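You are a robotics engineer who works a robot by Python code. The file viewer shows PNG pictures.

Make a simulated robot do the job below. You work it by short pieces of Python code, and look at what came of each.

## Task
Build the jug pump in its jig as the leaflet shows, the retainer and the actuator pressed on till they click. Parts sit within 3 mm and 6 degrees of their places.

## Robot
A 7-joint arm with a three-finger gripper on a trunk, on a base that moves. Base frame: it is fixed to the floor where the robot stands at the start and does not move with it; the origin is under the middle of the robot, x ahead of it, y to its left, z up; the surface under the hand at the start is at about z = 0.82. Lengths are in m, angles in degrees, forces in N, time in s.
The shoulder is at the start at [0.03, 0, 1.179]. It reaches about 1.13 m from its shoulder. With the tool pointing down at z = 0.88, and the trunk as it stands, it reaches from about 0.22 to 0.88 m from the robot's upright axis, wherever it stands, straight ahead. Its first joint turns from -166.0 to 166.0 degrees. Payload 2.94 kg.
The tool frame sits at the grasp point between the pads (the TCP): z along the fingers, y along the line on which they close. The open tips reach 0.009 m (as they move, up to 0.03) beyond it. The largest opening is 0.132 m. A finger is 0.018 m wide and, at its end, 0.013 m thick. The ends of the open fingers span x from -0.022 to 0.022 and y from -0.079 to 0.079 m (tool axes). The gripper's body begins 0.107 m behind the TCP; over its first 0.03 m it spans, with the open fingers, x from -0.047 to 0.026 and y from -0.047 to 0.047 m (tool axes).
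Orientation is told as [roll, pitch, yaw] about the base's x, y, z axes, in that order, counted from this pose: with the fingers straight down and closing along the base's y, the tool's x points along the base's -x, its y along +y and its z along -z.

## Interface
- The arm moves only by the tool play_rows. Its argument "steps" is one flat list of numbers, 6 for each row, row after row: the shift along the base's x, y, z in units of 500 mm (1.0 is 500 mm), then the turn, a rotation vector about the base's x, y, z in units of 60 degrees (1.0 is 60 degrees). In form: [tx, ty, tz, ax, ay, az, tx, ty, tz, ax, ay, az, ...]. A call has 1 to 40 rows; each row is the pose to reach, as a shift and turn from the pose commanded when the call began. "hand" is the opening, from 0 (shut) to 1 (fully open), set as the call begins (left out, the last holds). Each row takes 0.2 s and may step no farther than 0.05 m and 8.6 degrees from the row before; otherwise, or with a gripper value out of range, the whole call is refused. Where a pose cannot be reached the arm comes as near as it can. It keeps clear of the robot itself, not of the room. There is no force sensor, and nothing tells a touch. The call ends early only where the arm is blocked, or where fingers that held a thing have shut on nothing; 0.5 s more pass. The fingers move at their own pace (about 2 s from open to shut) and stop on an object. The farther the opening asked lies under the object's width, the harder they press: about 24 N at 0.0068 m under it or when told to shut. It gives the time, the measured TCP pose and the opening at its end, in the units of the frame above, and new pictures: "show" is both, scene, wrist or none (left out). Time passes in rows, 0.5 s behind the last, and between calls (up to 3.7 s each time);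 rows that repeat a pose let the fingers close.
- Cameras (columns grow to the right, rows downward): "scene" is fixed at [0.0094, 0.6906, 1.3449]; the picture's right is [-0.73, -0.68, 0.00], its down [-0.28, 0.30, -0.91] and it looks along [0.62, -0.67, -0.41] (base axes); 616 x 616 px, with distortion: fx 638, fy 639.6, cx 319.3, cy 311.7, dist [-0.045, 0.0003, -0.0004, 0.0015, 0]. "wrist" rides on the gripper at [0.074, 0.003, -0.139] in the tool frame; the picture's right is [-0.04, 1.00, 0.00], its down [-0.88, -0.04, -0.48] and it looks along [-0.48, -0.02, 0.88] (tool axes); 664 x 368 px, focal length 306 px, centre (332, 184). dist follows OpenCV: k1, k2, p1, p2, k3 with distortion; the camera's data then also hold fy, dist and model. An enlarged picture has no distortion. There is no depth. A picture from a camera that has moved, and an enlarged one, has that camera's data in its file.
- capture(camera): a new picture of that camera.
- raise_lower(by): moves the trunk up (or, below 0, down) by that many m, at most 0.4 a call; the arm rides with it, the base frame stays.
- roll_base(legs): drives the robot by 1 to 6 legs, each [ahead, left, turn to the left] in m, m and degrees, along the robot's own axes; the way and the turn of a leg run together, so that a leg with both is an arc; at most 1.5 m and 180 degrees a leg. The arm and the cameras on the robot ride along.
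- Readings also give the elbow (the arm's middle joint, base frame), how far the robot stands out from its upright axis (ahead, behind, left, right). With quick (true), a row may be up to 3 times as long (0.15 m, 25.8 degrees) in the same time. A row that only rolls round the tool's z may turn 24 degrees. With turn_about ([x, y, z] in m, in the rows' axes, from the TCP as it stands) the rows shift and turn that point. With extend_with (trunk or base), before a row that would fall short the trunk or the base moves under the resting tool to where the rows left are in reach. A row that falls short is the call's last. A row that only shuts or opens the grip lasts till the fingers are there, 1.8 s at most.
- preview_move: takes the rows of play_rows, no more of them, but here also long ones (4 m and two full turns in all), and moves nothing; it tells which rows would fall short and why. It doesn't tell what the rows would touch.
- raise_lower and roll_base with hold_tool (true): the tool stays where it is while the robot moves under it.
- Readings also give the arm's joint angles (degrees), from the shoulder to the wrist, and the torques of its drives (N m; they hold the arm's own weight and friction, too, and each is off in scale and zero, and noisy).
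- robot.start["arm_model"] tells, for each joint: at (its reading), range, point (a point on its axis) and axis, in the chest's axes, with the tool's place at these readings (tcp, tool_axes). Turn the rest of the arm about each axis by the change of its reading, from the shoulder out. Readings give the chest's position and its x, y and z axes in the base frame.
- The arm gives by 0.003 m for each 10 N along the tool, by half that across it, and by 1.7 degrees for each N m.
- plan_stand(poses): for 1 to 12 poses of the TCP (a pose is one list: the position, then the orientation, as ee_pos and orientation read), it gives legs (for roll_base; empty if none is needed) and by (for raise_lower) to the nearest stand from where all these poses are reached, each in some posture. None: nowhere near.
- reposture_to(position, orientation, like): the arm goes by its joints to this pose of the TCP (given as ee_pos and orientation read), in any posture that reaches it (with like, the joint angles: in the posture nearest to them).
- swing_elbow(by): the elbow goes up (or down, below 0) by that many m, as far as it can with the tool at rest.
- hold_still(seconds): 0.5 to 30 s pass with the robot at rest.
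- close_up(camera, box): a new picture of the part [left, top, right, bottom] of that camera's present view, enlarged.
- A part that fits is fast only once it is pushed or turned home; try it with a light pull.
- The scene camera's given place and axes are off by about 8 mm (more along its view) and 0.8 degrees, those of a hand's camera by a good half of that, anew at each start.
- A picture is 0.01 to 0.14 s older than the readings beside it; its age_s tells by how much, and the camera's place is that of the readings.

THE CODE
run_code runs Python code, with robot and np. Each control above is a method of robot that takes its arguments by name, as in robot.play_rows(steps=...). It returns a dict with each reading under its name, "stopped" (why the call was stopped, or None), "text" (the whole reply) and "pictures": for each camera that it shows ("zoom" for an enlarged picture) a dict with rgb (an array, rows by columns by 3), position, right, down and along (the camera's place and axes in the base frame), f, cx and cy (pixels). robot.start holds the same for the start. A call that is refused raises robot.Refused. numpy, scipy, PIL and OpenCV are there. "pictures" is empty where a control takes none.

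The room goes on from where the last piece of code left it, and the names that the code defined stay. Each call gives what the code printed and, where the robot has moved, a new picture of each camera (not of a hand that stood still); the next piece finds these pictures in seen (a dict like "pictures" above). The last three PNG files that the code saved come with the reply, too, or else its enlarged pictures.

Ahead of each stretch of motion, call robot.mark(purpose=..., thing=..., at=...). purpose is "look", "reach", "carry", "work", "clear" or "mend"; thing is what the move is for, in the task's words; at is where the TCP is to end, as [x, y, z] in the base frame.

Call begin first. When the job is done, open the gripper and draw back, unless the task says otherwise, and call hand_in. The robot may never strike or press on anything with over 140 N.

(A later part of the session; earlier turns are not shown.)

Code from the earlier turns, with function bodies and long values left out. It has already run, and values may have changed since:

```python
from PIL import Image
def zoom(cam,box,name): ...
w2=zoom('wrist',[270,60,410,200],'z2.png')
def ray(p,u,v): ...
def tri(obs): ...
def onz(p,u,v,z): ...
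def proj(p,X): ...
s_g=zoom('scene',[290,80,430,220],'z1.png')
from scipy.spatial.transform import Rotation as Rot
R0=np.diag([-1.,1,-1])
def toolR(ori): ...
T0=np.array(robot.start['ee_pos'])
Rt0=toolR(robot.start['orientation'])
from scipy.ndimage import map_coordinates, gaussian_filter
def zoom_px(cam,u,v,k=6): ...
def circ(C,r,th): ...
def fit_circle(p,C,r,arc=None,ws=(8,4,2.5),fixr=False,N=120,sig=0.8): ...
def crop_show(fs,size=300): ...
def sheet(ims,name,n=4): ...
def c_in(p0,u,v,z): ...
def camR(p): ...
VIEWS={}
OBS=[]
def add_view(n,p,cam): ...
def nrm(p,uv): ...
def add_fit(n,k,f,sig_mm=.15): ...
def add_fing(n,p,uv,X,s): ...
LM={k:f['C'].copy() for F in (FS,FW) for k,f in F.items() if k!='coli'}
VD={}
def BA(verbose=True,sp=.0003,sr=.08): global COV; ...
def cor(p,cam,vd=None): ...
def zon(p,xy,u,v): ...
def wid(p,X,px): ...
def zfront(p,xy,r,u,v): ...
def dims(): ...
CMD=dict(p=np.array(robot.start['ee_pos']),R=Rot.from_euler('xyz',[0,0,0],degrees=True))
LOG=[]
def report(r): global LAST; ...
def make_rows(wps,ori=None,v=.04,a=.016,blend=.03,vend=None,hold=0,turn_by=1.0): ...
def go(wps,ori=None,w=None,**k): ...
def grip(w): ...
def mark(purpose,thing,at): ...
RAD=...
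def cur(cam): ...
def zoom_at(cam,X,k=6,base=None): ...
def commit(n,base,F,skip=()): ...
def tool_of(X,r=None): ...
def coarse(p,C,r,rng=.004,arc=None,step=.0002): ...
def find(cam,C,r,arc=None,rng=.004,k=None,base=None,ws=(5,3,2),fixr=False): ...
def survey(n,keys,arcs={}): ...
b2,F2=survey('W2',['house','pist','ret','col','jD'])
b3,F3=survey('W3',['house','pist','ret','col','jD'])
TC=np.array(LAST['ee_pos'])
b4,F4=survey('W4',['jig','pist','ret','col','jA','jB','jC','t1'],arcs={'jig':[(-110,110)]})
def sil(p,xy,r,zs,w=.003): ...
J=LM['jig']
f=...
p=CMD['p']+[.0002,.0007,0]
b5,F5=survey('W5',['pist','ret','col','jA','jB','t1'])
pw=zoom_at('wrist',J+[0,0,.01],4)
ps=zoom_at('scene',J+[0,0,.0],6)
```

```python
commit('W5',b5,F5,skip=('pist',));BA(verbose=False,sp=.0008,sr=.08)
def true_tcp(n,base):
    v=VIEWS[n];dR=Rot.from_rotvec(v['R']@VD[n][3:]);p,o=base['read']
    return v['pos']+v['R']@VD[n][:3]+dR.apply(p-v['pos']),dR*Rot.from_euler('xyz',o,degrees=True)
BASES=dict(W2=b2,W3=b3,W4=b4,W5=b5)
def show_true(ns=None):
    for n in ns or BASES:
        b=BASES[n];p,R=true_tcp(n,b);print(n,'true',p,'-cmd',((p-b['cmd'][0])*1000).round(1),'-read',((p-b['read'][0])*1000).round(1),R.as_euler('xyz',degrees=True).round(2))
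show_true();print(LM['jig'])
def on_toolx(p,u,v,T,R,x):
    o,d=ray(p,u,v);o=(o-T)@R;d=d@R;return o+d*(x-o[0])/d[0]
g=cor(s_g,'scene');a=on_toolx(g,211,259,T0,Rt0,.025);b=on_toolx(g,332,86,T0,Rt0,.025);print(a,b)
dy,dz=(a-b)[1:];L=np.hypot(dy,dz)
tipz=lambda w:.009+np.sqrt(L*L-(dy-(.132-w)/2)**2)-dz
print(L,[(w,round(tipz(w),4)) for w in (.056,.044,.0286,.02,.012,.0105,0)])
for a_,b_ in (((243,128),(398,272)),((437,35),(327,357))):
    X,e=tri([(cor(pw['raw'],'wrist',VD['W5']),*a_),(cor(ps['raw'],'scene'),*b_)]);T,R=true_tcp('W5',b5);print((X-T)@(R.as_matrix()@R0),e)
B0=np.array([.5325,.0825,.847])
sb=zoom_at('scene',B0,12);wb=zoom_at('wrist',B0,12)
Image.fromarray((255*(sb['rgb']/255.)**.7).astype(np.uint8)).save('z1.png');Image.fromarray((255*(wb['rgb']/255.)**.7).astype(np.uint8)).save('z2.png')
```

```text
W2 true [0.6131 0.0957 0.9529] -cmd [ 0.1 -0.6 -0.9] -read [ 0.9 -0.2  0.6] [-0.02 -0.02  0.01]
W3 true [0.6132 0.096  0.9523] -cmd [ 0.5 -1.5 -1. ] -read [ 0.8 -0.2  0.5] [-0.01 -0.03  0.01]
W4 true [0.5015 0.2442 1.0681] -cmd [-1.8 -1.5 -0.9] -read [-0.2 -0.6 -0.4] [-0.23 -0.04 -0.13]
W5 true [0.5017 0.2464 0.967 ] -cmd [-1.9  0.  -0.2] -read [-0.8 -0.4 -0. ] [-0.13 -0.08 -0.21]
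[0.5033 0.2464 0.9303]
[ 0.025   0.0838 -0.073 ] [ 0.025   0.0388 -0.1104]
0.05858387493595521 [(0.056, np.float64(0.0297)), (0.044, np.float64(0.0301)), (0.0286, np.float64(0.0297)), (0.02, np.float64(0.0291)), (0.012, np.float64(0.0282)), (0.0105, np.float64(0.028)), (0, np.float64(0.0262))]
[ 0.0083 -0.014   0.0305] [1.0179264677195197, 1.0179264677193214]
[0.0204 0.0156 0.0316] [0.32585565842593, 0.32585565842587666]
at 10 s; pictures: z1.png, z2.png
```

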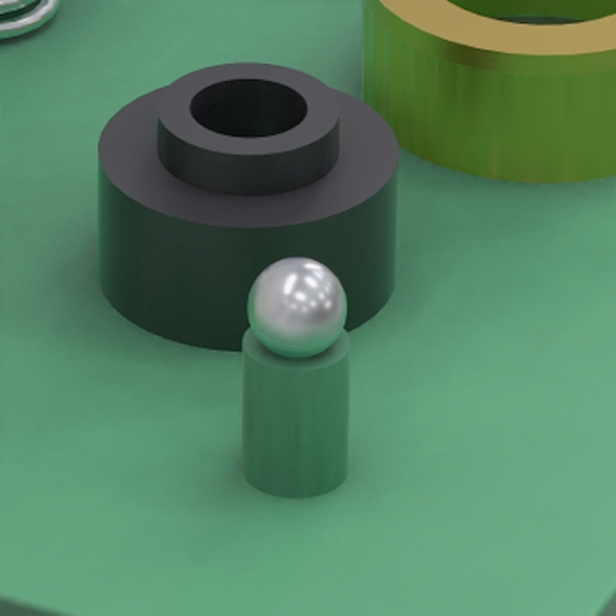

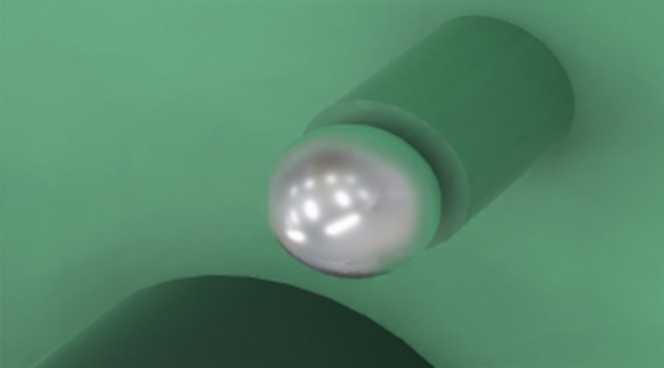

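```python
BALL,e=tri([(cor(sb['raw'],'scene'),297.5,307),(cor(wb['raw'],'wrist',VD['W5']),355,201),(cor(w2,'wrist',VD['W0']),321,125)]);print(BALL,e)
# where the gripped housing's mouth sits in the wrist camera (grip centre reference)
q=cor(zoom_at('wrist',J+[0,0,.02],6)['raw'],'wrist',VD['W5']);f=fit_circle(q,coarse(q,LM['jig']+[0,0,.020],.0119),.0119,ws=(4,2));T,R=true_tcp('W5',b5);print('mouth',f['C'],f['r'],(f['C']-T)@(R.as_matrix()@R0))
p=CMD['p'].copy()
mark('clear','housing',p);grip(.042)
mark('reach','ball',[BALL[0],BALL[1],BALL[2]+.025])
tx,ty=BALL[0]+.0003,BALL[1]-.0018
r=go([[p[0],p[1],1.005],[p[0]+.012,p[1]-.075,1.005],[tx,ty,.95],[tx,ty,.890]],0,blend=[.02,.04,.04],a=.012)
b6,F6=survey('W6',['pist','ret','col','t1','t3'])
pw=zoom_at('wrist',BALL+[0,0,.012],4);Image.fromarray(pw['rgb']).save('z2.png')
ps=zoom_at('scene',BALL+[0,0,.015],6);Image.fromarray(ps['rgb']).save('z3.png')
```

```text
[0.5328 0.083  0.8469] [0.14164863830669902, 0.27316760770124876, 0.3602020113225737]
mouth [0.5038 0.2477 0.9503] 0.01196427466599971 [-0.002   0.0013  0.0167]
t 10.4 stop None pos [0.5029, 0.2473, 0.9674] d_mm [-0.7  0.9  0.2] ori [-0.1, -0.1, -0.2] w 0.0419 
  q [-27.6, 13.4, 29.6, 97.7, -0.3, 39.2, 27.8] tau [0.45, -24.28, -21.63, -8.65, 0.24, -0.26, -0.03] chest [0.0051, 0.0036, 1.1777]
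t 12.8 stop None pos [0.5327, 0.0809, 0.8896] d_mm [-0.4 -0.3 -0.4] ori [-0.1, 0.0, -0.2] w 0.0419 
  q [-9.2, 16.7, 34.8, 99.0, -0.3, 29.3, 9.6] tau [-0.56, -24.8, -21.0, -6.85, 0.11, -0.32, 0.05] chest [0.0057, 0.0021, 1.1789]
pist [14.07 18.94  0.  ] r 31.37 err 0.0 2
ret [-0.82 -0.27  0.  ] r 7.32 err 0.25 92
col [-0.73  0.07  0.  ] r 23.03 err 0.25 90
t1 [-0.29 -0.63  0.  ] r 3.76 err 0.5 118
t3 [ 0.91 -0.02  0.  ] r 3.79 err 0.31 47
at 13 s; pictures: scene, wrist, z1.png, z2.png, z3.png
```

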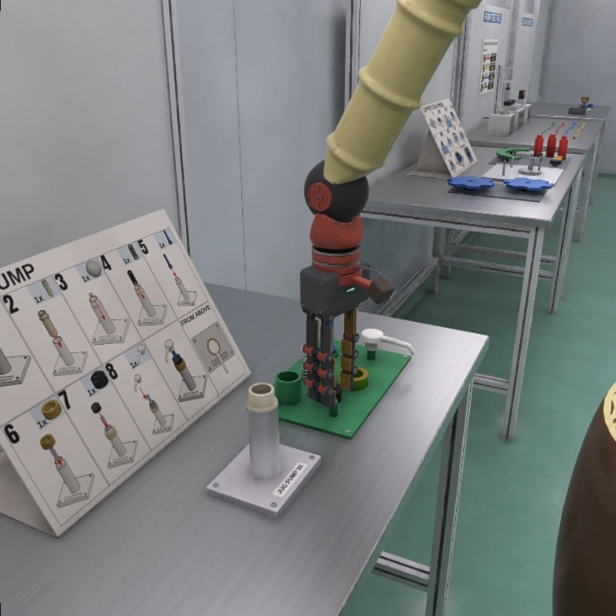

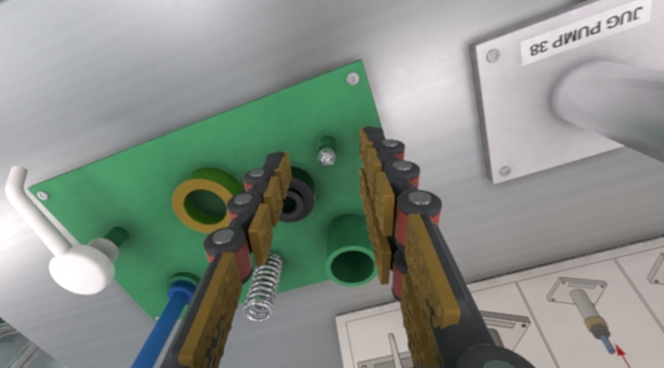

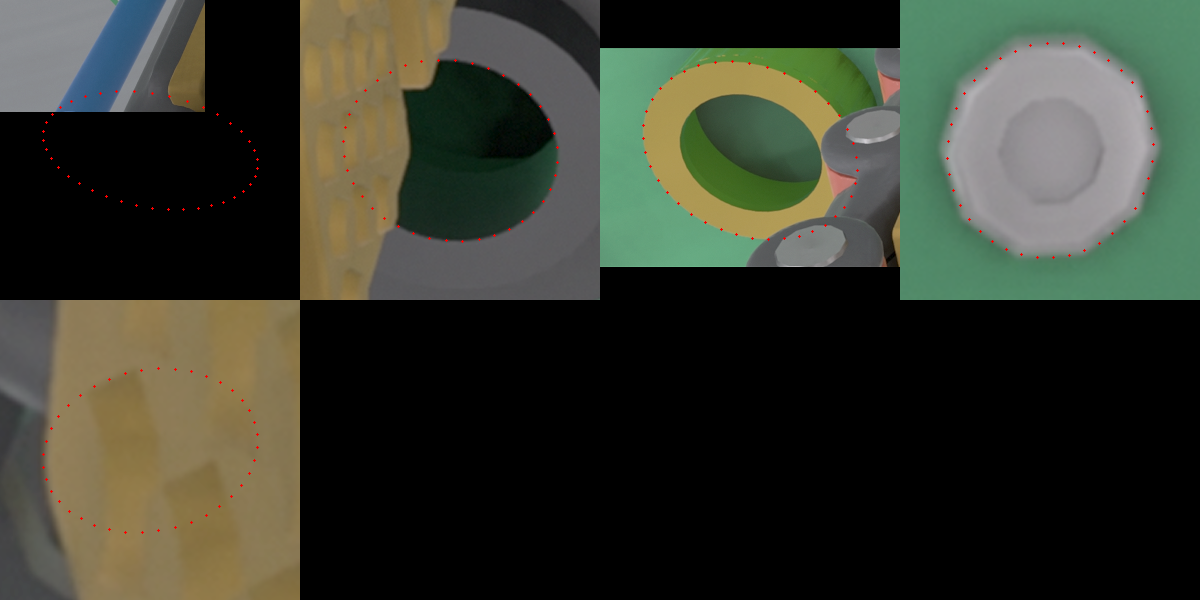

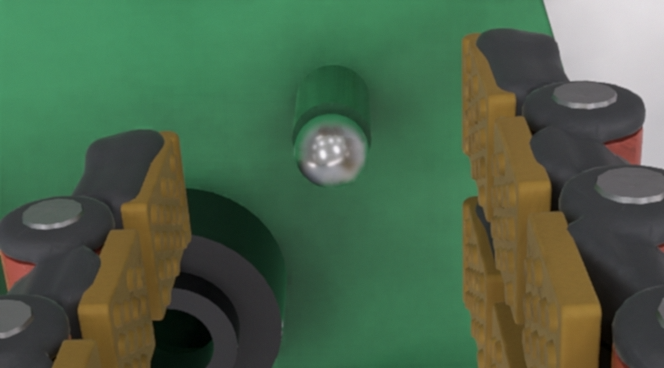

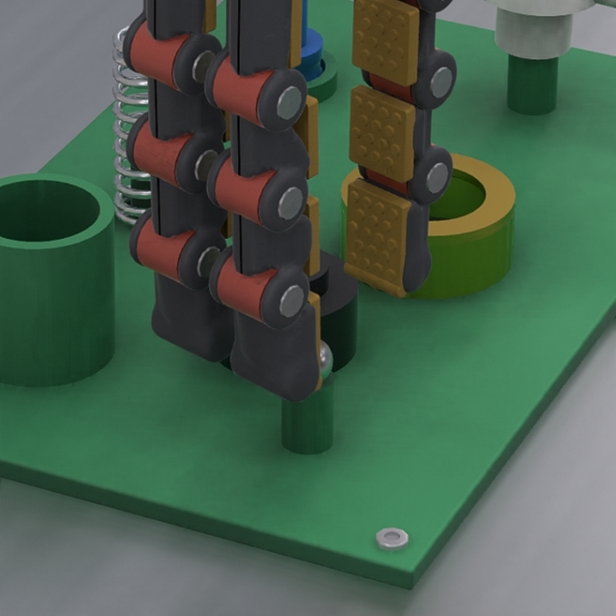

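```python
F6.update({k:find('wrist',LM[k],RAD[k],base=b6) for k in ('jA','jD','t2')})
commit('W6',b6,F6,skip=('pist','t3'));BASES['W6']=b6
LM['ball']=BALL.copy()
OBS+= [('S','ball',nrm(sb,(297.5,307)),.15e-3),('W5','ball',nrm(wb,(355,201)),.5e-3),('W6','ball',nrm(pw,(331,150)),.7e-3)]
BA(verbose=False,sp=.0008,sr=.08);show_true();print(LM['ball'],LM['jig'])
def intool(X,n): 
    T,R=true_tcp(n,BASES[n]);return (np.array(X)-T)@(R.as_matrix()@R0)
pw=cor(pw['raw'],'wrist',VD['W6']);ps=cor(ps['raw'],'scene')
for a_,b_ in (((177,133),(403,297)),((191,237),(346,275)),((465,35),(320,389))):
    X,e=tri([(pw,*a_),(ps,*b_)]);print(X,intool(X,'W6'),e)
T,R=true_tcp('W6',b6)
for uv in ((177,133),(191,237),(465,35),(463,160),(466,199),(464,303)): print(intool(onz(pw,*uv,T[2]-.030),'W6'))
print('ball',intool(LM['ball'],'W6'))
```

```text
W2 true [0.6132 0.0955 0.9526] -cmd [ 0.2 -0.8 -1.2] -read [ 1.  -0.4  0.3] [-0.03 -0.02  0.02]
W3 true [0.6133 0.0959 0.952 ] -cmd [ 0.6 -1.6 -1.3] -read [ 0.9 -0.3  0.2] [-0.02 -0.03  0.02]
W4 true [0.5014 0.2443 1.068 ] -cmd [-1.9 -1.4 -1. ] -read [-0.3 -0.5 -0.5] [-0.23 -0.04 -0.12]
W5 true [0.5016 0.2465 0.9668] -cmd [-2.   0.1 -0.4] -read [-0.9 -0.3 -0.2] [-0.12 -0.07 -0.19]
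W6 true [0.5328 0.0813 0.8905] -cmd [-0.3  0.   0.5] -read [0.1 0.4 0.9] [-0.08 -0.01 -0.25]
[0.533  0.0829 0.8463] [0.5033 0.2465 0.9297]
[0.5232 0.0603 0.8588] [ 0.0095 -0.021   0.0317] [0.5884868869489183, 0.5884868869490235]
[0.5414 0.0604 0.8576] [-0.0087 -0.0208  0.0329] [0.38430410768266043, 0.38430410768253226]
[0.5111 0.1036 0.8571] [0.0217 0.0223 0.0333] [0.016380807920980272, 0.016380807920995194]
[ 0.0097 -0.0204  0.03  ]
[-0.0076 -0.0202  0.03  ]
[0.0228 0.022  0.03  ]
[0.0036 0.0217 0.03  ]
[-0.0029  0.0222  0.03  ]
[-0.0212  0.0219  0.03  ]
ball [-0.0002  0.0017  0.0442]
at 13 s; pictures: 140_zoom.png, 141_zoom.png, 142_zoom.png
```

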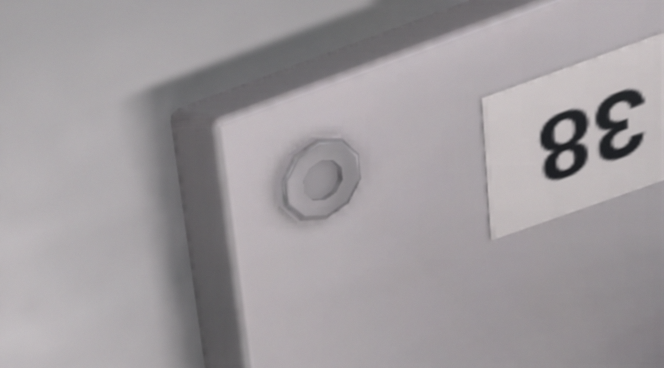

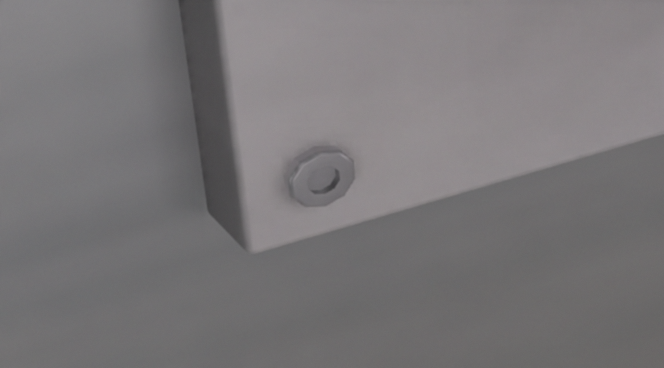

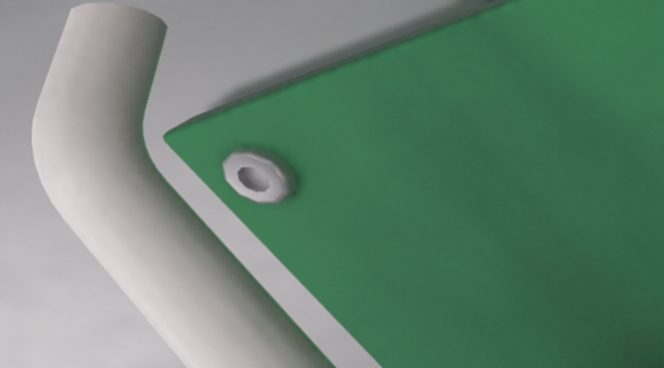

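```python
r=go([CMD['p']+[0,0,-.0175]],0,w=.019,a=.004)
b7,F7=survey('W7',['col','t1','t2','jA','jD'])
pw=zoom_at('wrist',BALL+[0,0,.0],4);Image.fromarray(pw['rgb']).save('z2.png')
ps=zoom_at('scene',BALL+[0,0,.0],10);Image.fromarray((255*(ps['rgb']/255.)**.7).astype(np.uint8)).save('z3.png')
commit('W7',b7,F7);BASES['W7']=b7;BA(verbose=False,sp=.0008,sr=.08);show_true(['W6','W7']);print(intool(LM['ball'],'W7'))
```

```text
t 14.1 stop None pos [0.5307, 0.0812, 0.8715] d_mm [-2.4 -0.  -1. ] ori [-0.4, 0.2, -0.1] w 0.0188 
  q [-9.2, 18.2, 35.7, 98.3, -0.5, 27.7, 9.7] tau [0.57, -25.21, -20.95, -6.82, 0.21, -0.26, -0.05] chest [0.0057, 0.0022, 1.1789]
col [1.39 0.52 0.  ] r 23.24 err 0.24 120
t1 [1.3  0.76 0.  ] r 3.8 err 0.5 119
t2 [1.28 0.57 0.  ] r 3.78 err 0.5 120
jA [1.29 1.03 0.  ] r 3.87 err 0.49 119
jD [1.55 1.07 0.  ] r 3.72 err 0.45 96
W6 true [0.5331 0.0814 0.8906] -cmd [-0.1  0.2  0.6] -read [0.4 0.5 1. ] [-0.07 -0.01 -0.25]
W7 true [0.5298 0.0806 0.8712] -cmd [-3.3 -0.6 -1.3] -read [-0.9 -0.6 -0.3] [-0.44  0.22 -0.09]
[-0.0036  0.0026  0.0247]
at 14 s; pictures: scene, wrist, z1.png, z2.png, z3.png
```

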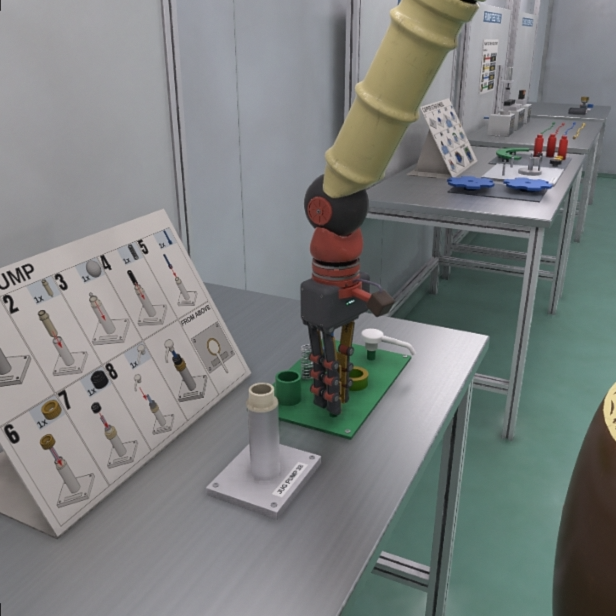

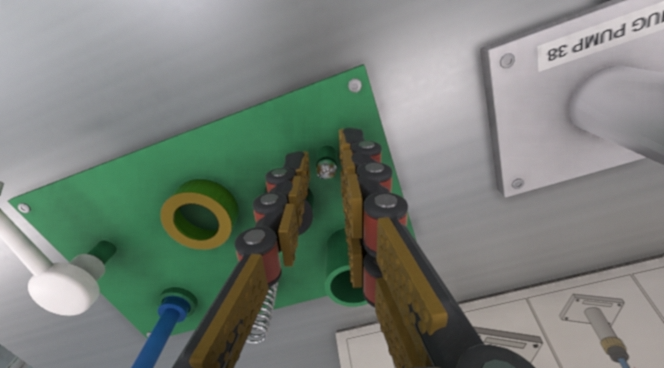

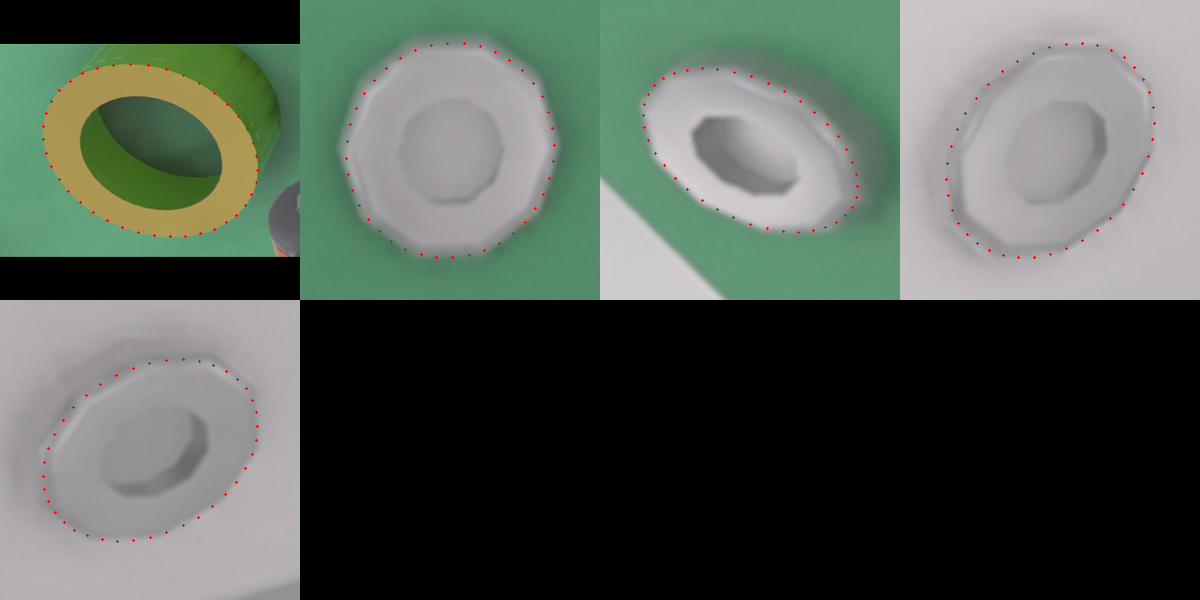

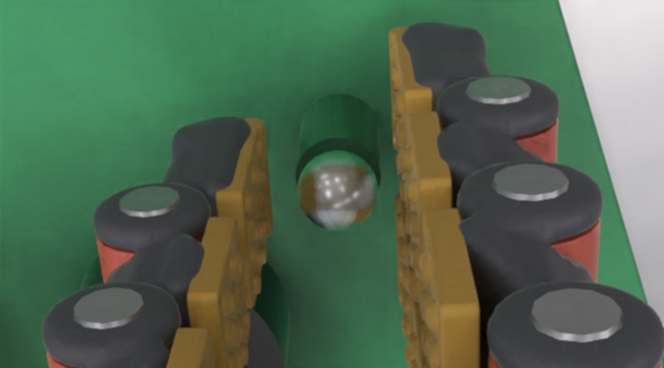

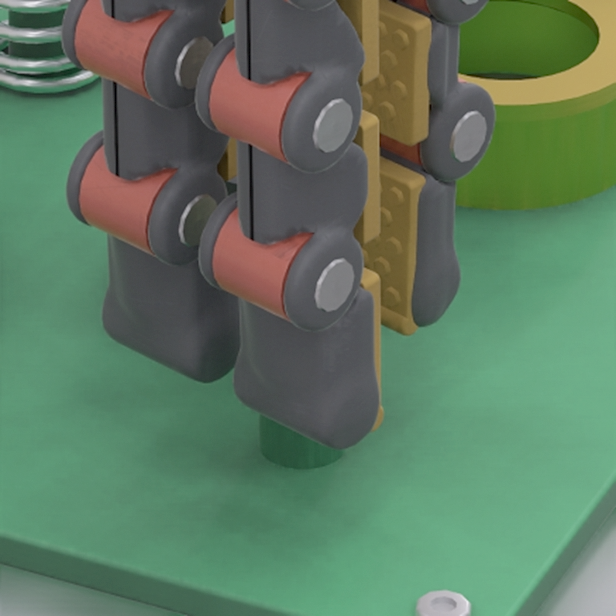

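```python
pw=cor(pw['raw'],'wrist',VD['W7']);ps=cor(ps['raw'],'scene')
for a_,b_ in (((262,119),(410,333)),((390,29),(381,428))):
    X,e=tri([(pw,*a_),(ps,*b_)]);print(X,intool(X,'W7'),e)
print(tri([(pw,338,191),(cor(sb['raw'],'scene'),297.5,307)]))
am=robot.start['arm_model']
def fk(q,r):
    T=np.eye(4)
    for i in range(7):
        Rm=Rot.from_rotvec(np.radians(q[i]-am['at'][i])*np.array(am['axis'][i])/np.linalg.norm(am['axis'][i])).as_matrix();P=np.array(am['point'][i])
        M=np.eye(4);M[:3,:3]=Rm;M[:3,3]=P-Rm@P;T=T@M
    return np.array(r['chest position'])+np.array(r['chest axes']).T@(T@np.r_[am['tcp'],1])[:3]
for c,o,r in LOG: print(r['t'],((np.array(r['ee_pos'])-c)*1000).round(1),((fk(r['joint angles'],r)-c)*1000).round(1),r['orientation'],r['chest position'],r['chest axes'][2])
```

```text
[0.5226 0.0721 0.8428] [ 0.0071 -0.0083  0.0285] [0.3507289039031035, 0.35072890390311573]
[0.5107 0.0917 0.8406] [0.019  0.0113 0.0306] [0.01104921381562566, 0.01104921381575605]
(array([0.5333, 0.083 , 0.8466]), [0.06896539083850645, 0.06896539083835504])
2.9 [-0.6 -0.8  2.9] [-4.1 -2.2  6.6] [0.1, -0.1, 0.0] [0.0055, 0.0019, 1.1784] [0.0048, 0.0016, 1.0]
4.1 [-0.8 -0.4 -1.5] [-4.7 -0.7  2.1] [0.0, 0.0, 0.0] [0.0059, 0.0021, 1.1784] [0.0051, 0.0017, 1.0]
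5.0 [-0.3 -1.3 -1.5] [-4.  -1.8  2.1] [0.0, 0.0, 0.0] [0.0058, 0.0021, 1.1784] [0.005, 0.0017, 1.0]
7.5 [-1.7 -0.9 -0.5] [-5.  -1.7  2.1] [-0.2, -0.1, -0.1] [0.0047, 0.0036, 1.1777] [0.0038, 0.0028, 1.0]
9.6 [-1.1  0.4 -0.2] [-4.3 -1.6  1.5] [-0.1, -0.1, -0.2] [0.0052, 0.0036, 1.1777] [0.0041, 0.0028, 1.0]
10.4 [-0.7  0.9  0.2] [-3.4 -0.4  2.5] [-0.1, -0.1, -0.2] [0.0051, 0.0036, 1.1777] [0.0041, 0.0028, 1.0]
12.8 [-0.4 -0.3 -0.4] [-2.5 -0.6  3.3] [-0.1, 0.0, -0.2] [0.0057, 0.0021, 1.1789] [0.0046, 0.0015, 1.0]
14.1 [-2.4 -0.  -1. ] [-3.2 -1.   3.6] [-0.4, 0.2, -0.1] [0.0057, 0.0022, 1.1789] [0.0046, 0.0016, 1.0]
at 14 s; pictures: none, as the robot has not moved
```

```python
NV=[8]
def locate(keys,skip=(),arcs={}):
    n='W%d'%NV[0];NV[0]+=1;b,F=survey(n,keys,arcs)
    bad=[k for k,f in F.items() if f['n']<.55*len(f['th']) or abs(f['r']/RAD[k]-1)>.09]
    if bad: print('skipped',bad)
    commit(n,b,F,skip=list(skip)+bad);BASES[n]=b;BA(verbose=False,sp=.0008,sr=.08);show_true([n]);return n
def views(X,n,kw=4,ks=6,Xs=None,g=.8):
    global pw,ps
    pw=cor(zoom_at('wrist',X,kw)['raw'],'wrist',VD[n]);ps=zoom_at('scene',X if Xs is None else Xs,ks)
    for p,nm in ((pw,'z2.png'),(ps,'z3.png')): Image.fromarray((255*(p['rgb']/255.)**g).astype(np.uint8)).save(nm)
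r=go([CMD['p']+[.0031,.001,.0005]],0,a=.004)
n=locate(['col','t1','t2','jA','jD']);print(intool(LM['ball'],n));views(LM['ball'],n,4,10)
```

```text
t 14.9 stop None pos [0.5363, 0.0834, 0.8716] d_mm [ 0.1  1.2 -1.4] ori [-0.4, 0.1, -0.1] w 0.0188 
  q [-9.3, 18.6, 35.5, 97.9, -0.5, 27.9, 9.8] tau [0.09, -25.19, -21.46, -6.61, 0.07, -0.24, 0.07] chest [0.0059, 0.0022, 1.1789]
col [ 0.06 -0.28  0.  ] r 23.27 err 0.25 120
t1 [0.07 0.16 0.  ] r 3.79 err 0.54 112
t2 [-0.07 -0.92  0.  ] r 3.79 err 0.46 120
jA [0.18 0.2  0.  ] r 3.85 err 0.43 118
jD [0.26 0.01 0.  ] r 3.71 err 0.44 93
W8 true [0.5363 0.0834 0.8713] -cmd [ 0.1  1.2 -1.7] -read [ 0.   0.  -0.3] [-0.35  0.1  -0.02]
[ 0.003  -0.0002  0.0247]
at 15 s; pictures: scene, wrist, z1.png, z2.png, z3.png
```

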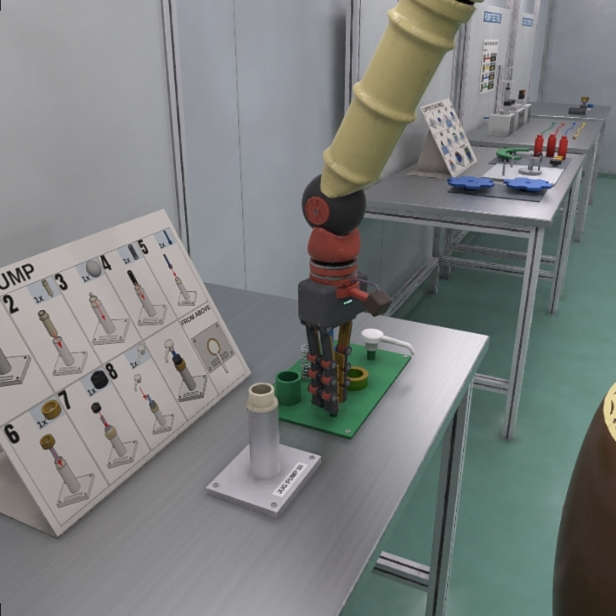

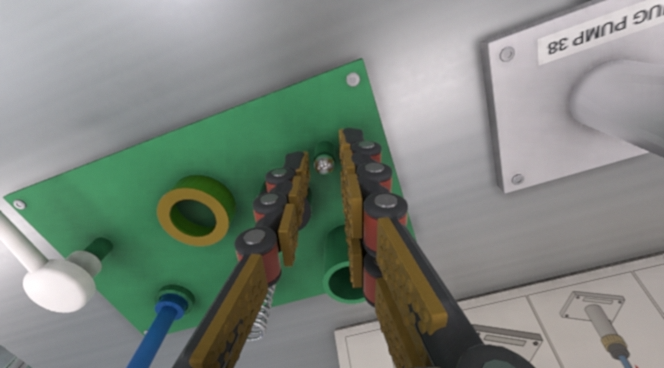

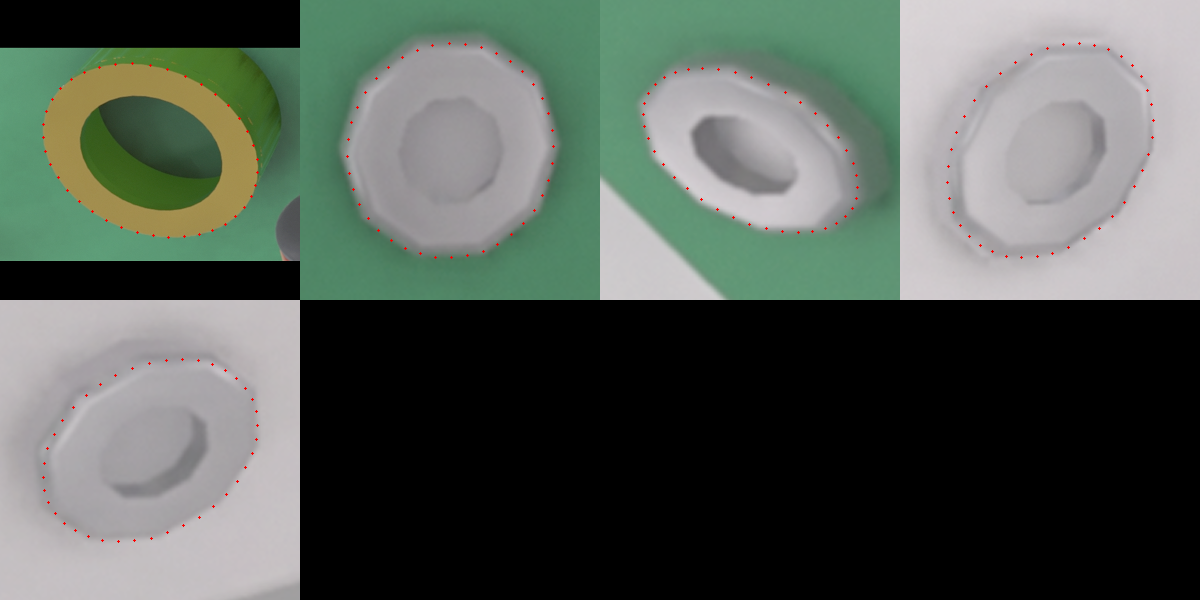

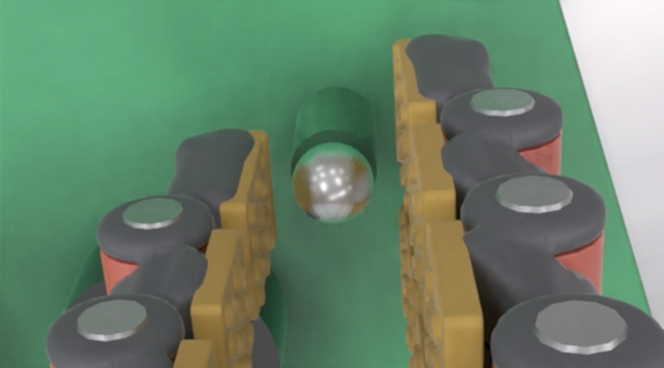

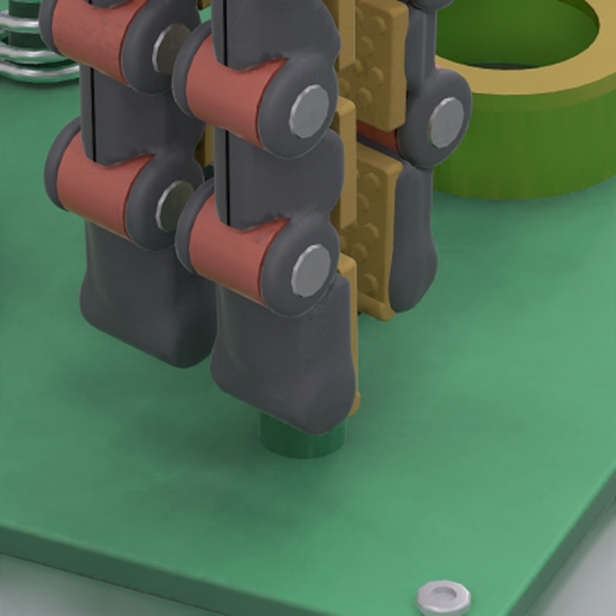

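```python
p0=robot.start['pictures']['wrist'];MR=Rt0.T@camR(p0);MP=Rt0.T@(p0['position']-T0)
def true_tcp(n,base=None):
    v=VIEWS[n];Rc=v['R']@Rot.from_rotvec(VD[n][3:]).as_matrix();Rt=Rc@MR.T
    return v['pos']+v['R']@VD[n][:3]-Rt@MP,Rot.from_matrix(Rt@R0)
show_true()
for k in BASES:
    v=VIEWS[k];print(k,'picture pose - reading',((v['pos']-v['R']@MR.T@MP-BASES[k]['read'][0])*1000).round(1))
print([intool(LM['ball'],k) for k in('W6','W7','W8')])
for a_,b_ in (((266,131),(387,318)),((394,41),(358,413))):
    X,e=tri([(pw,*a_),(ps,*b_)]);print(X,intool(X,'W8'),e)
```

```text
W2 true [0.6121 0.0978 0.9531] -cmd [-0.9  1.5 -0.7] -read [-0.1  1.9  0.8] [0.02 0.07 0.04]
W3 true [0.6122 0.0981 0.9525] -cmd [-0.5  0.6 -0.8] -read [-0.2  1.9  0.7] [-0.02  0.08  0.04]
W4 true [0.5023 0.2461 1.0687] -cmd [-1.   0.4 -0.3] -read [0.6 1.3 0.2] [-0.19 -0.15  0.08]
W5 true [0.5028 0.2477 0.9675] -cmd [-0.8  1.3  0.3] -read [0.3 0.9 0.5] [-0.11  0.    0.05]
W6 true [0.5326 0.0823 0.8897] -cmd [-0.5  1.1 -0.3] -read [-0.1  1.4  0.1] [-0.14 -0.01  0.07]
W7 true [0.5319 0.0823 0.8726] -cmd [-1.2  1.1  0.1] -read [1.2 1.1 1.1] [-0.22  0.2   0.1 ]
W8 true [0.5353 0.0835 0.8721] -cmd [-1.   1.3 -0.9] -read [-1.   0.1  0.5] [-0.26  0.11  0.06]
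W2 picture pose - reading [-1.2  2.1  0.3]
W3 picture pose - reading [-1.2  2.1  0.2]
W4 picture pose - reading [0.8 1.8 0.7]
W5 picture pose - reading [1.  1.2 0.5]
W6 picture pose - reading [-0.4  0.9 -0.9]
W7 picture pose - reading [2.1 1.6 1.3]
W8 picture pose - reading [-1.1  0.1  0.8]
[array([-0.0006,  0.0009,  0.0431]), array([-0.0015,  0.0008,  0.0259]), array([ 0.002 , -0.0003,  0.0255])]
[0.5259 0.0734 0.8429] [ 0.0093 -0.01    0.0293] [0.28342370544197826, 0.283423705442182]
[0.514  0.0929 0.8407] [0.0212 0.0096 0.0314] [0.013951266078201489, 0.013951266078297038]
at 15 s; pictures: none, as the robot has not moved
```

```python
OFF=np.array([-.00085,.00105,-.0004])   # true TCP minus commanded
def nominal_from_cmd(p,R):
    Rt=R.as_matrix()@R0;return p+OFF+Rt@MP,Rt@MR
r=go([CMD['p']+[-.002,-.0006,.0003]],0,a=.004)
r=grip(.004)
n=locate(['col','t1','t2','jA','jD']);print(intool(LM['ball'],n));views(LM['ball'],n,5,10)
```

```text
t 15.7 stop None pos [0.5348, 0.0807, 0.8722] d_mm [ 0.6 -0.9 -1.1] ori [-0.4, 0.1, -0.1] w 0.0188 
  q [-9.2, 18.3, 35.5, 98.1, -0.5, 27.9, 9.7] tau [0.3, -25.02, -21.21, -6.64, 0.23, -0.28, 0.01] chest [0.0057, 0.0022, 1.1789]
t 17.6 stop None pos [0.5341, 0.0817, 0.8722] d_mm [-0.1  0.1 -1.1] ori [-0.2, 0.0, -0.1] w 0.0103 
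  q [-9.1, 18.3, 35.6, 98.2, -0.3, 27.7, 9.5] tau [0.78, -25.25, -21.12, -6.63, 0.14, -0.22, -0.04] chest [0.0058, 0.0022, 1.1789]
col [ 0.86 -0.54  0.  ] r 23.22 err 0.24 120
t1 [ 0.94 -0.32  0.  ] r 3.79 err 0.5 117
t2 [ 0.7  -0.61  0.  ] r 3.78 err 0.49 118
jA [ 1.01 -0.24  0.  ] r 3.85 err 0.48 120
jD [ 1.13 -0.25  0.  ] r 3.66 err 0.52 103
W9 true [0.5341 0.0825 0.8722] -cmd [-0.1  0.9 -1.1] -read [0.  0.8 0. ] [-0.12  0.05  0.05]
[0.0007 0.0005 0.0256]
at 18 s; pictures: scene, wrist, z1.png, z2.png, z3.png
```

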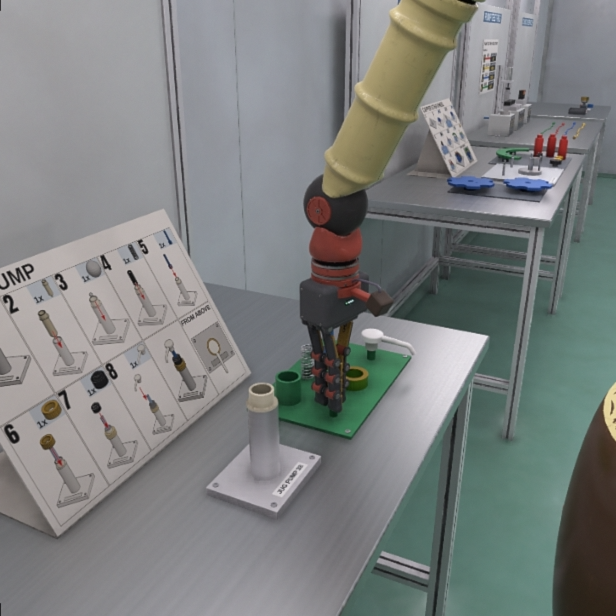

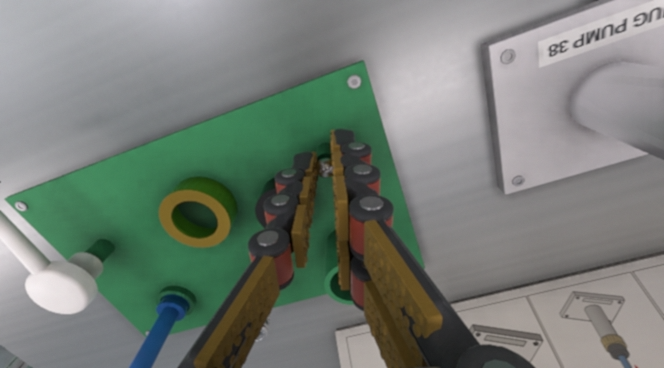

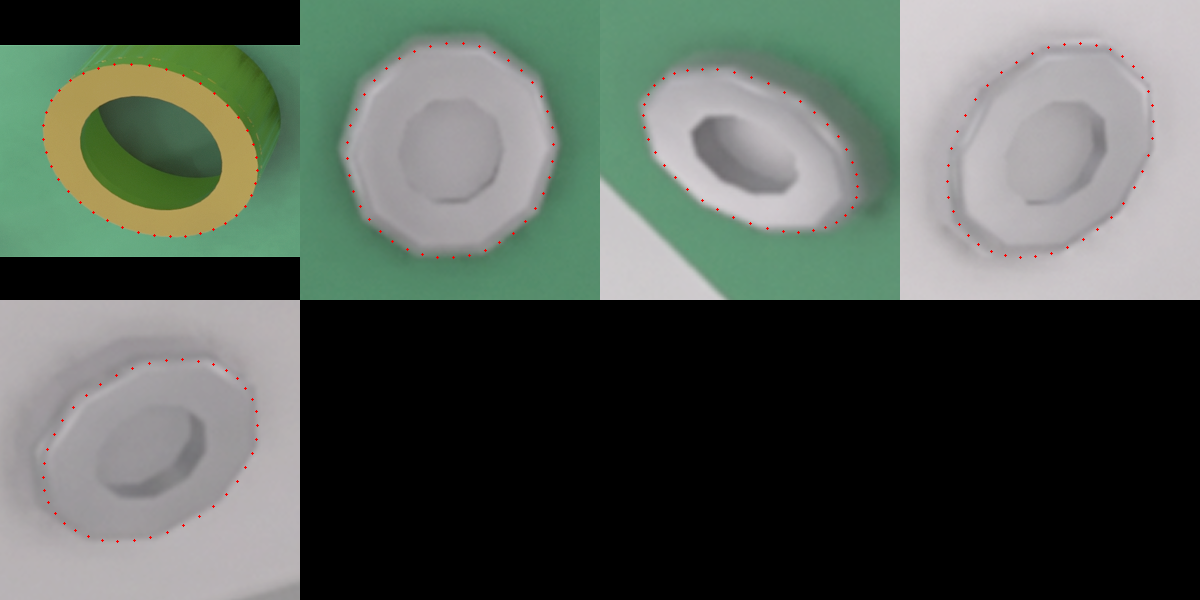

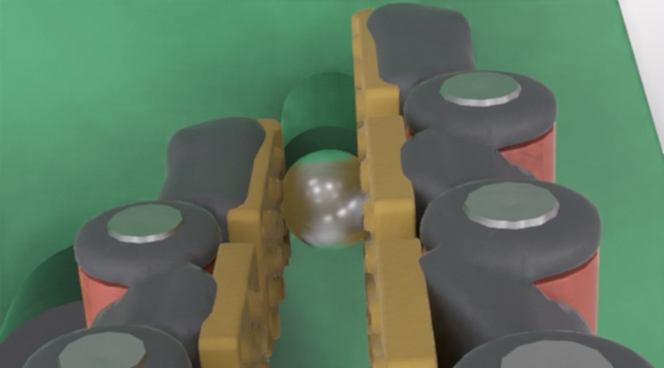

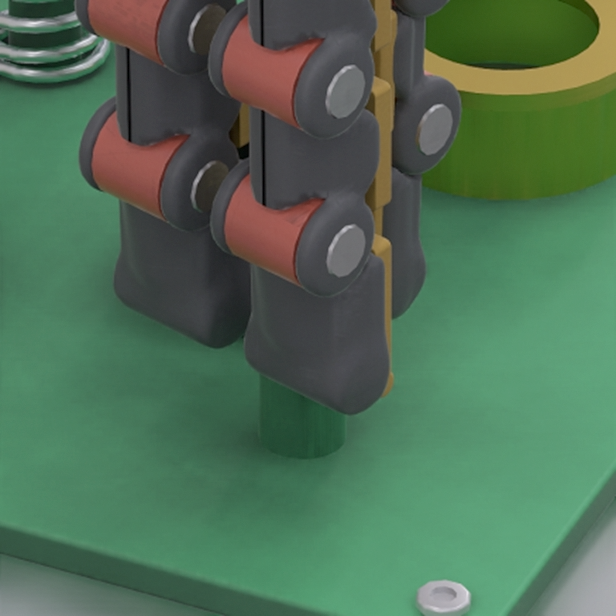

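```python
J=LM['jig'].copy();p=CMD['p'].copy()
t=np.array([J[0],J[1]-.0004,.9842])-OFF
mark('carry','ball',t)
r=go([[p[0],p[1],.93],[p[0]-.012,p[1]+.07,1.002],[t[0],t[1],1.002],t],0,blend=[.04,.04,.018],a=.010,v=.035)
n=locate(['pist','ret','col','jA','jB','t1']);views(J+[0,0,.024],n,5,6)
```

```text
t 20.3 stop None pos [0.5037, 0.2454, 0.9838] d_mm [-0.7  0.4 -0.8] ori [-0.2, 0.0, -0.1] w 0.0103 
  q [-27.4, 11.8, 29.4, 97.6, -0.2, 41.0, 27.6] tau [-0.26, -23.3, -21.89, -9.59, 0.22, -0.29, -0.02] chest [0.004, 0.0029, 1.1779]
pist [-2.14  0.12  0.  ] r 6.93 err 0.21 92
ret [-1.84 -0.33  0.  ] r 7.35 err 0.02 120
col [-1.85 -0.31  0.  ] r 23.21 err 0.24 120
jA [-1.69 -0.61  0.  ] r 3.69 err 0.48 107
jB [-1.86 -0.69  0.  ] r 3.67 err 0.61 107
t1 [-1.69 -0.46  0.  ] r 3.77 err 0.25 120
W10 true [0.5035 0.2458 0.9847] -cmd [-0.9  0.8  0.1] -read [-0.2  0.4  0.9] [-0.15 -0.02  0.  ]
at 20 s; pictures: scene, wrist, z1.png, z2.png, z3.png
```

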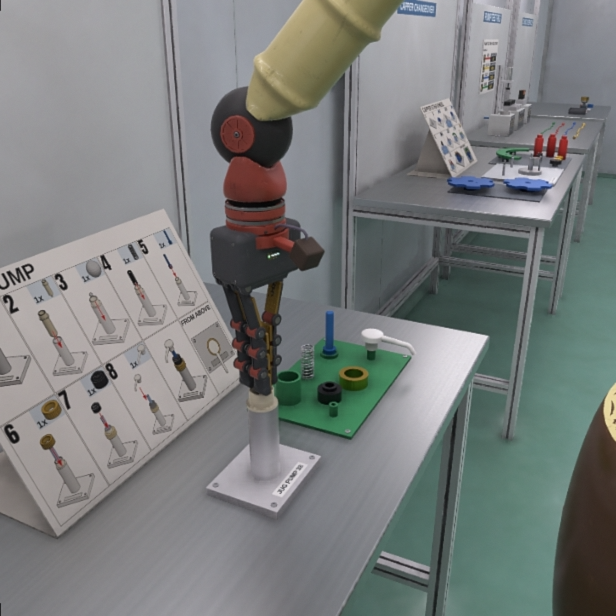

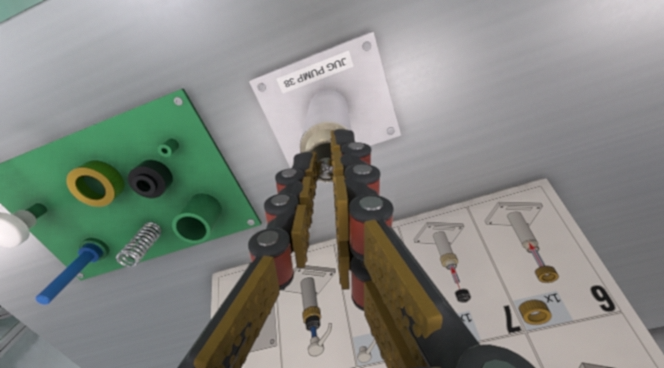

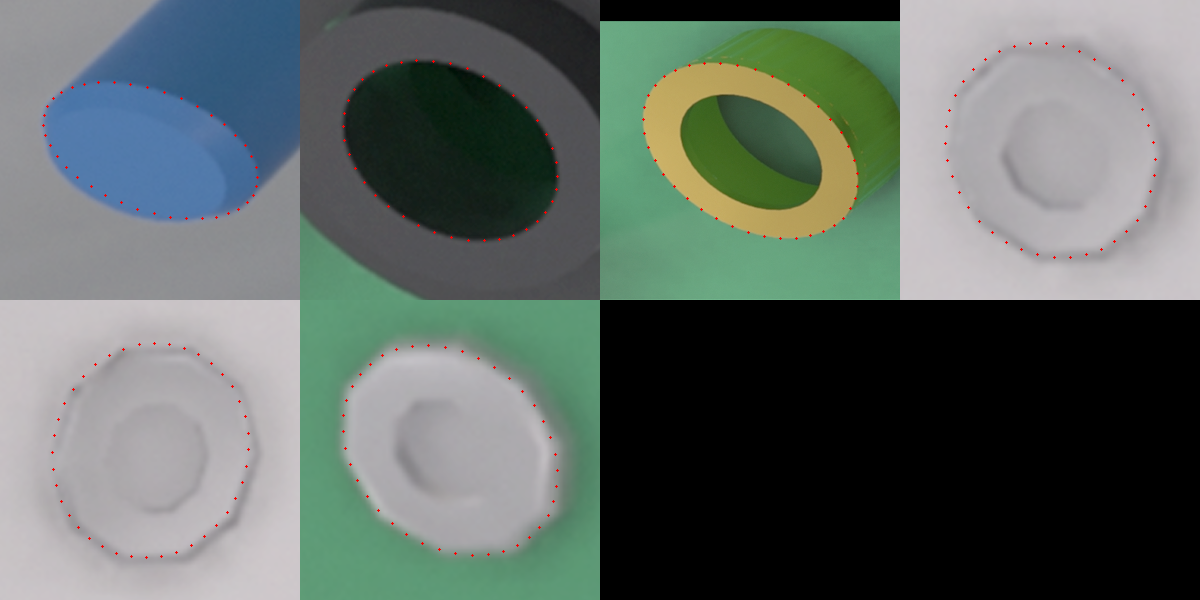

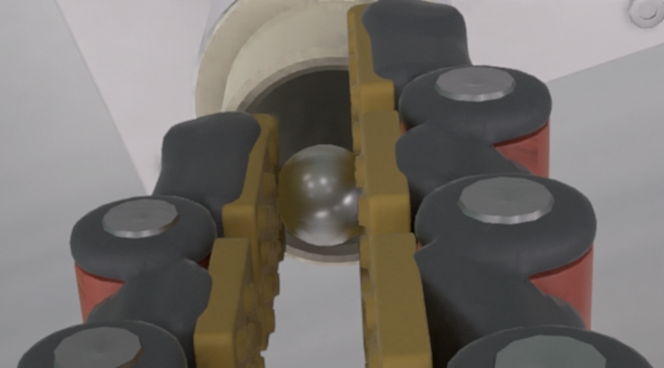

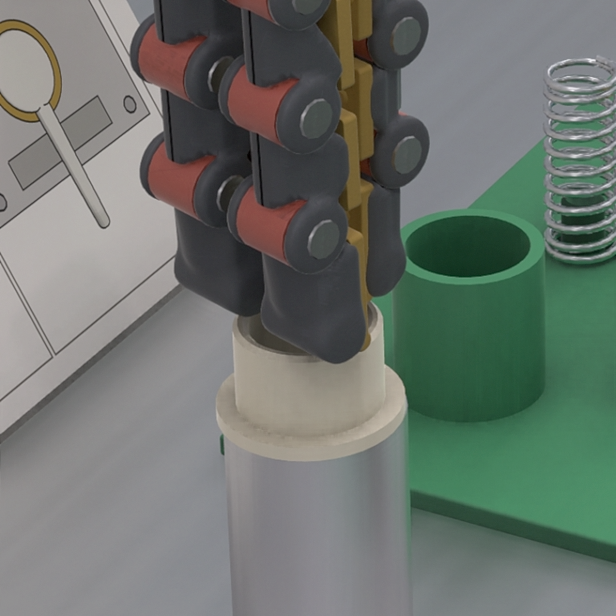

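```python
mark('clear','ball',CMD['p']);grip(.034)
n=locate(['ret','col','jA','jB','t1','t3']);views(J+[0,0,.02],n,5,6,Xs=[.638,.027,.86])
S0=np.array([.638,.027,.877])
wsp=cor(zoom_at('wrist',S0-[0,0,.025],6)['raw'],'wrist',VD[n]);Image.fromarray(wsp['rgb']).save('z1.png')
f=fit_circle(pw,coarse(pw,J+[0,0,.0198],.0119),.0119,ws=(4,2));print('mouth',f['C'],f['r'])
fs=fit_circle(*(lambda p:(p,coarse(p,J+[0,0,.0198],.0119)))(zoom_at('scene',J+[0,0,.02])),.0119,ws=(3,2));print(fs['C'],fs['r'],fs['n'])
```

```text
t 21.2 stop None pos [0.5041, 0.2459, 0.9839] d_mm [-0.3  0.9 -0.7] ori [-0.3, 0.0, -0.1] w 0.034 
  q [-27.4, 11.9, 29.3, 97.5, -0.3, 41.2, 27.7] tau [0.07, -23.96, -22.39, -9.13, 0.17, -0.25, -0.02] chest [0.0041, 0.003, 1.1779]
ret [0.68 0.66 0.  ] r 7.39 err 0.24 120
col [0.7  0.45 0.  ] r 23.32 err 0.24 120
jA [0.07 1.13 0.  ] r 3.7 err 0.52 108
jB [-0.07  1.74  0.  ] r 3.91 err 0.29 120
t1 [0.27 0.88 0.  ] r 3.8 err 0.26 120
t3 [-0.25 -2.06  0.  ] r 7.18 err 0.6 47
skipped ['t3']
W11 true [0.5035 0.2466 0.9847] -cmd [-0.9  1.7  0.1] -read [-0.6  0.7  0.8] [-0.16  0.02  0.03]
mouth [0.5037 0.2471 0.9499] 0.011943615758886398
[0.5035 0.2464 0.9499] 0.011482827048800869 76
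at 21 s; pictures: scene, wrist, z2.png, z3.png, z1.png
```

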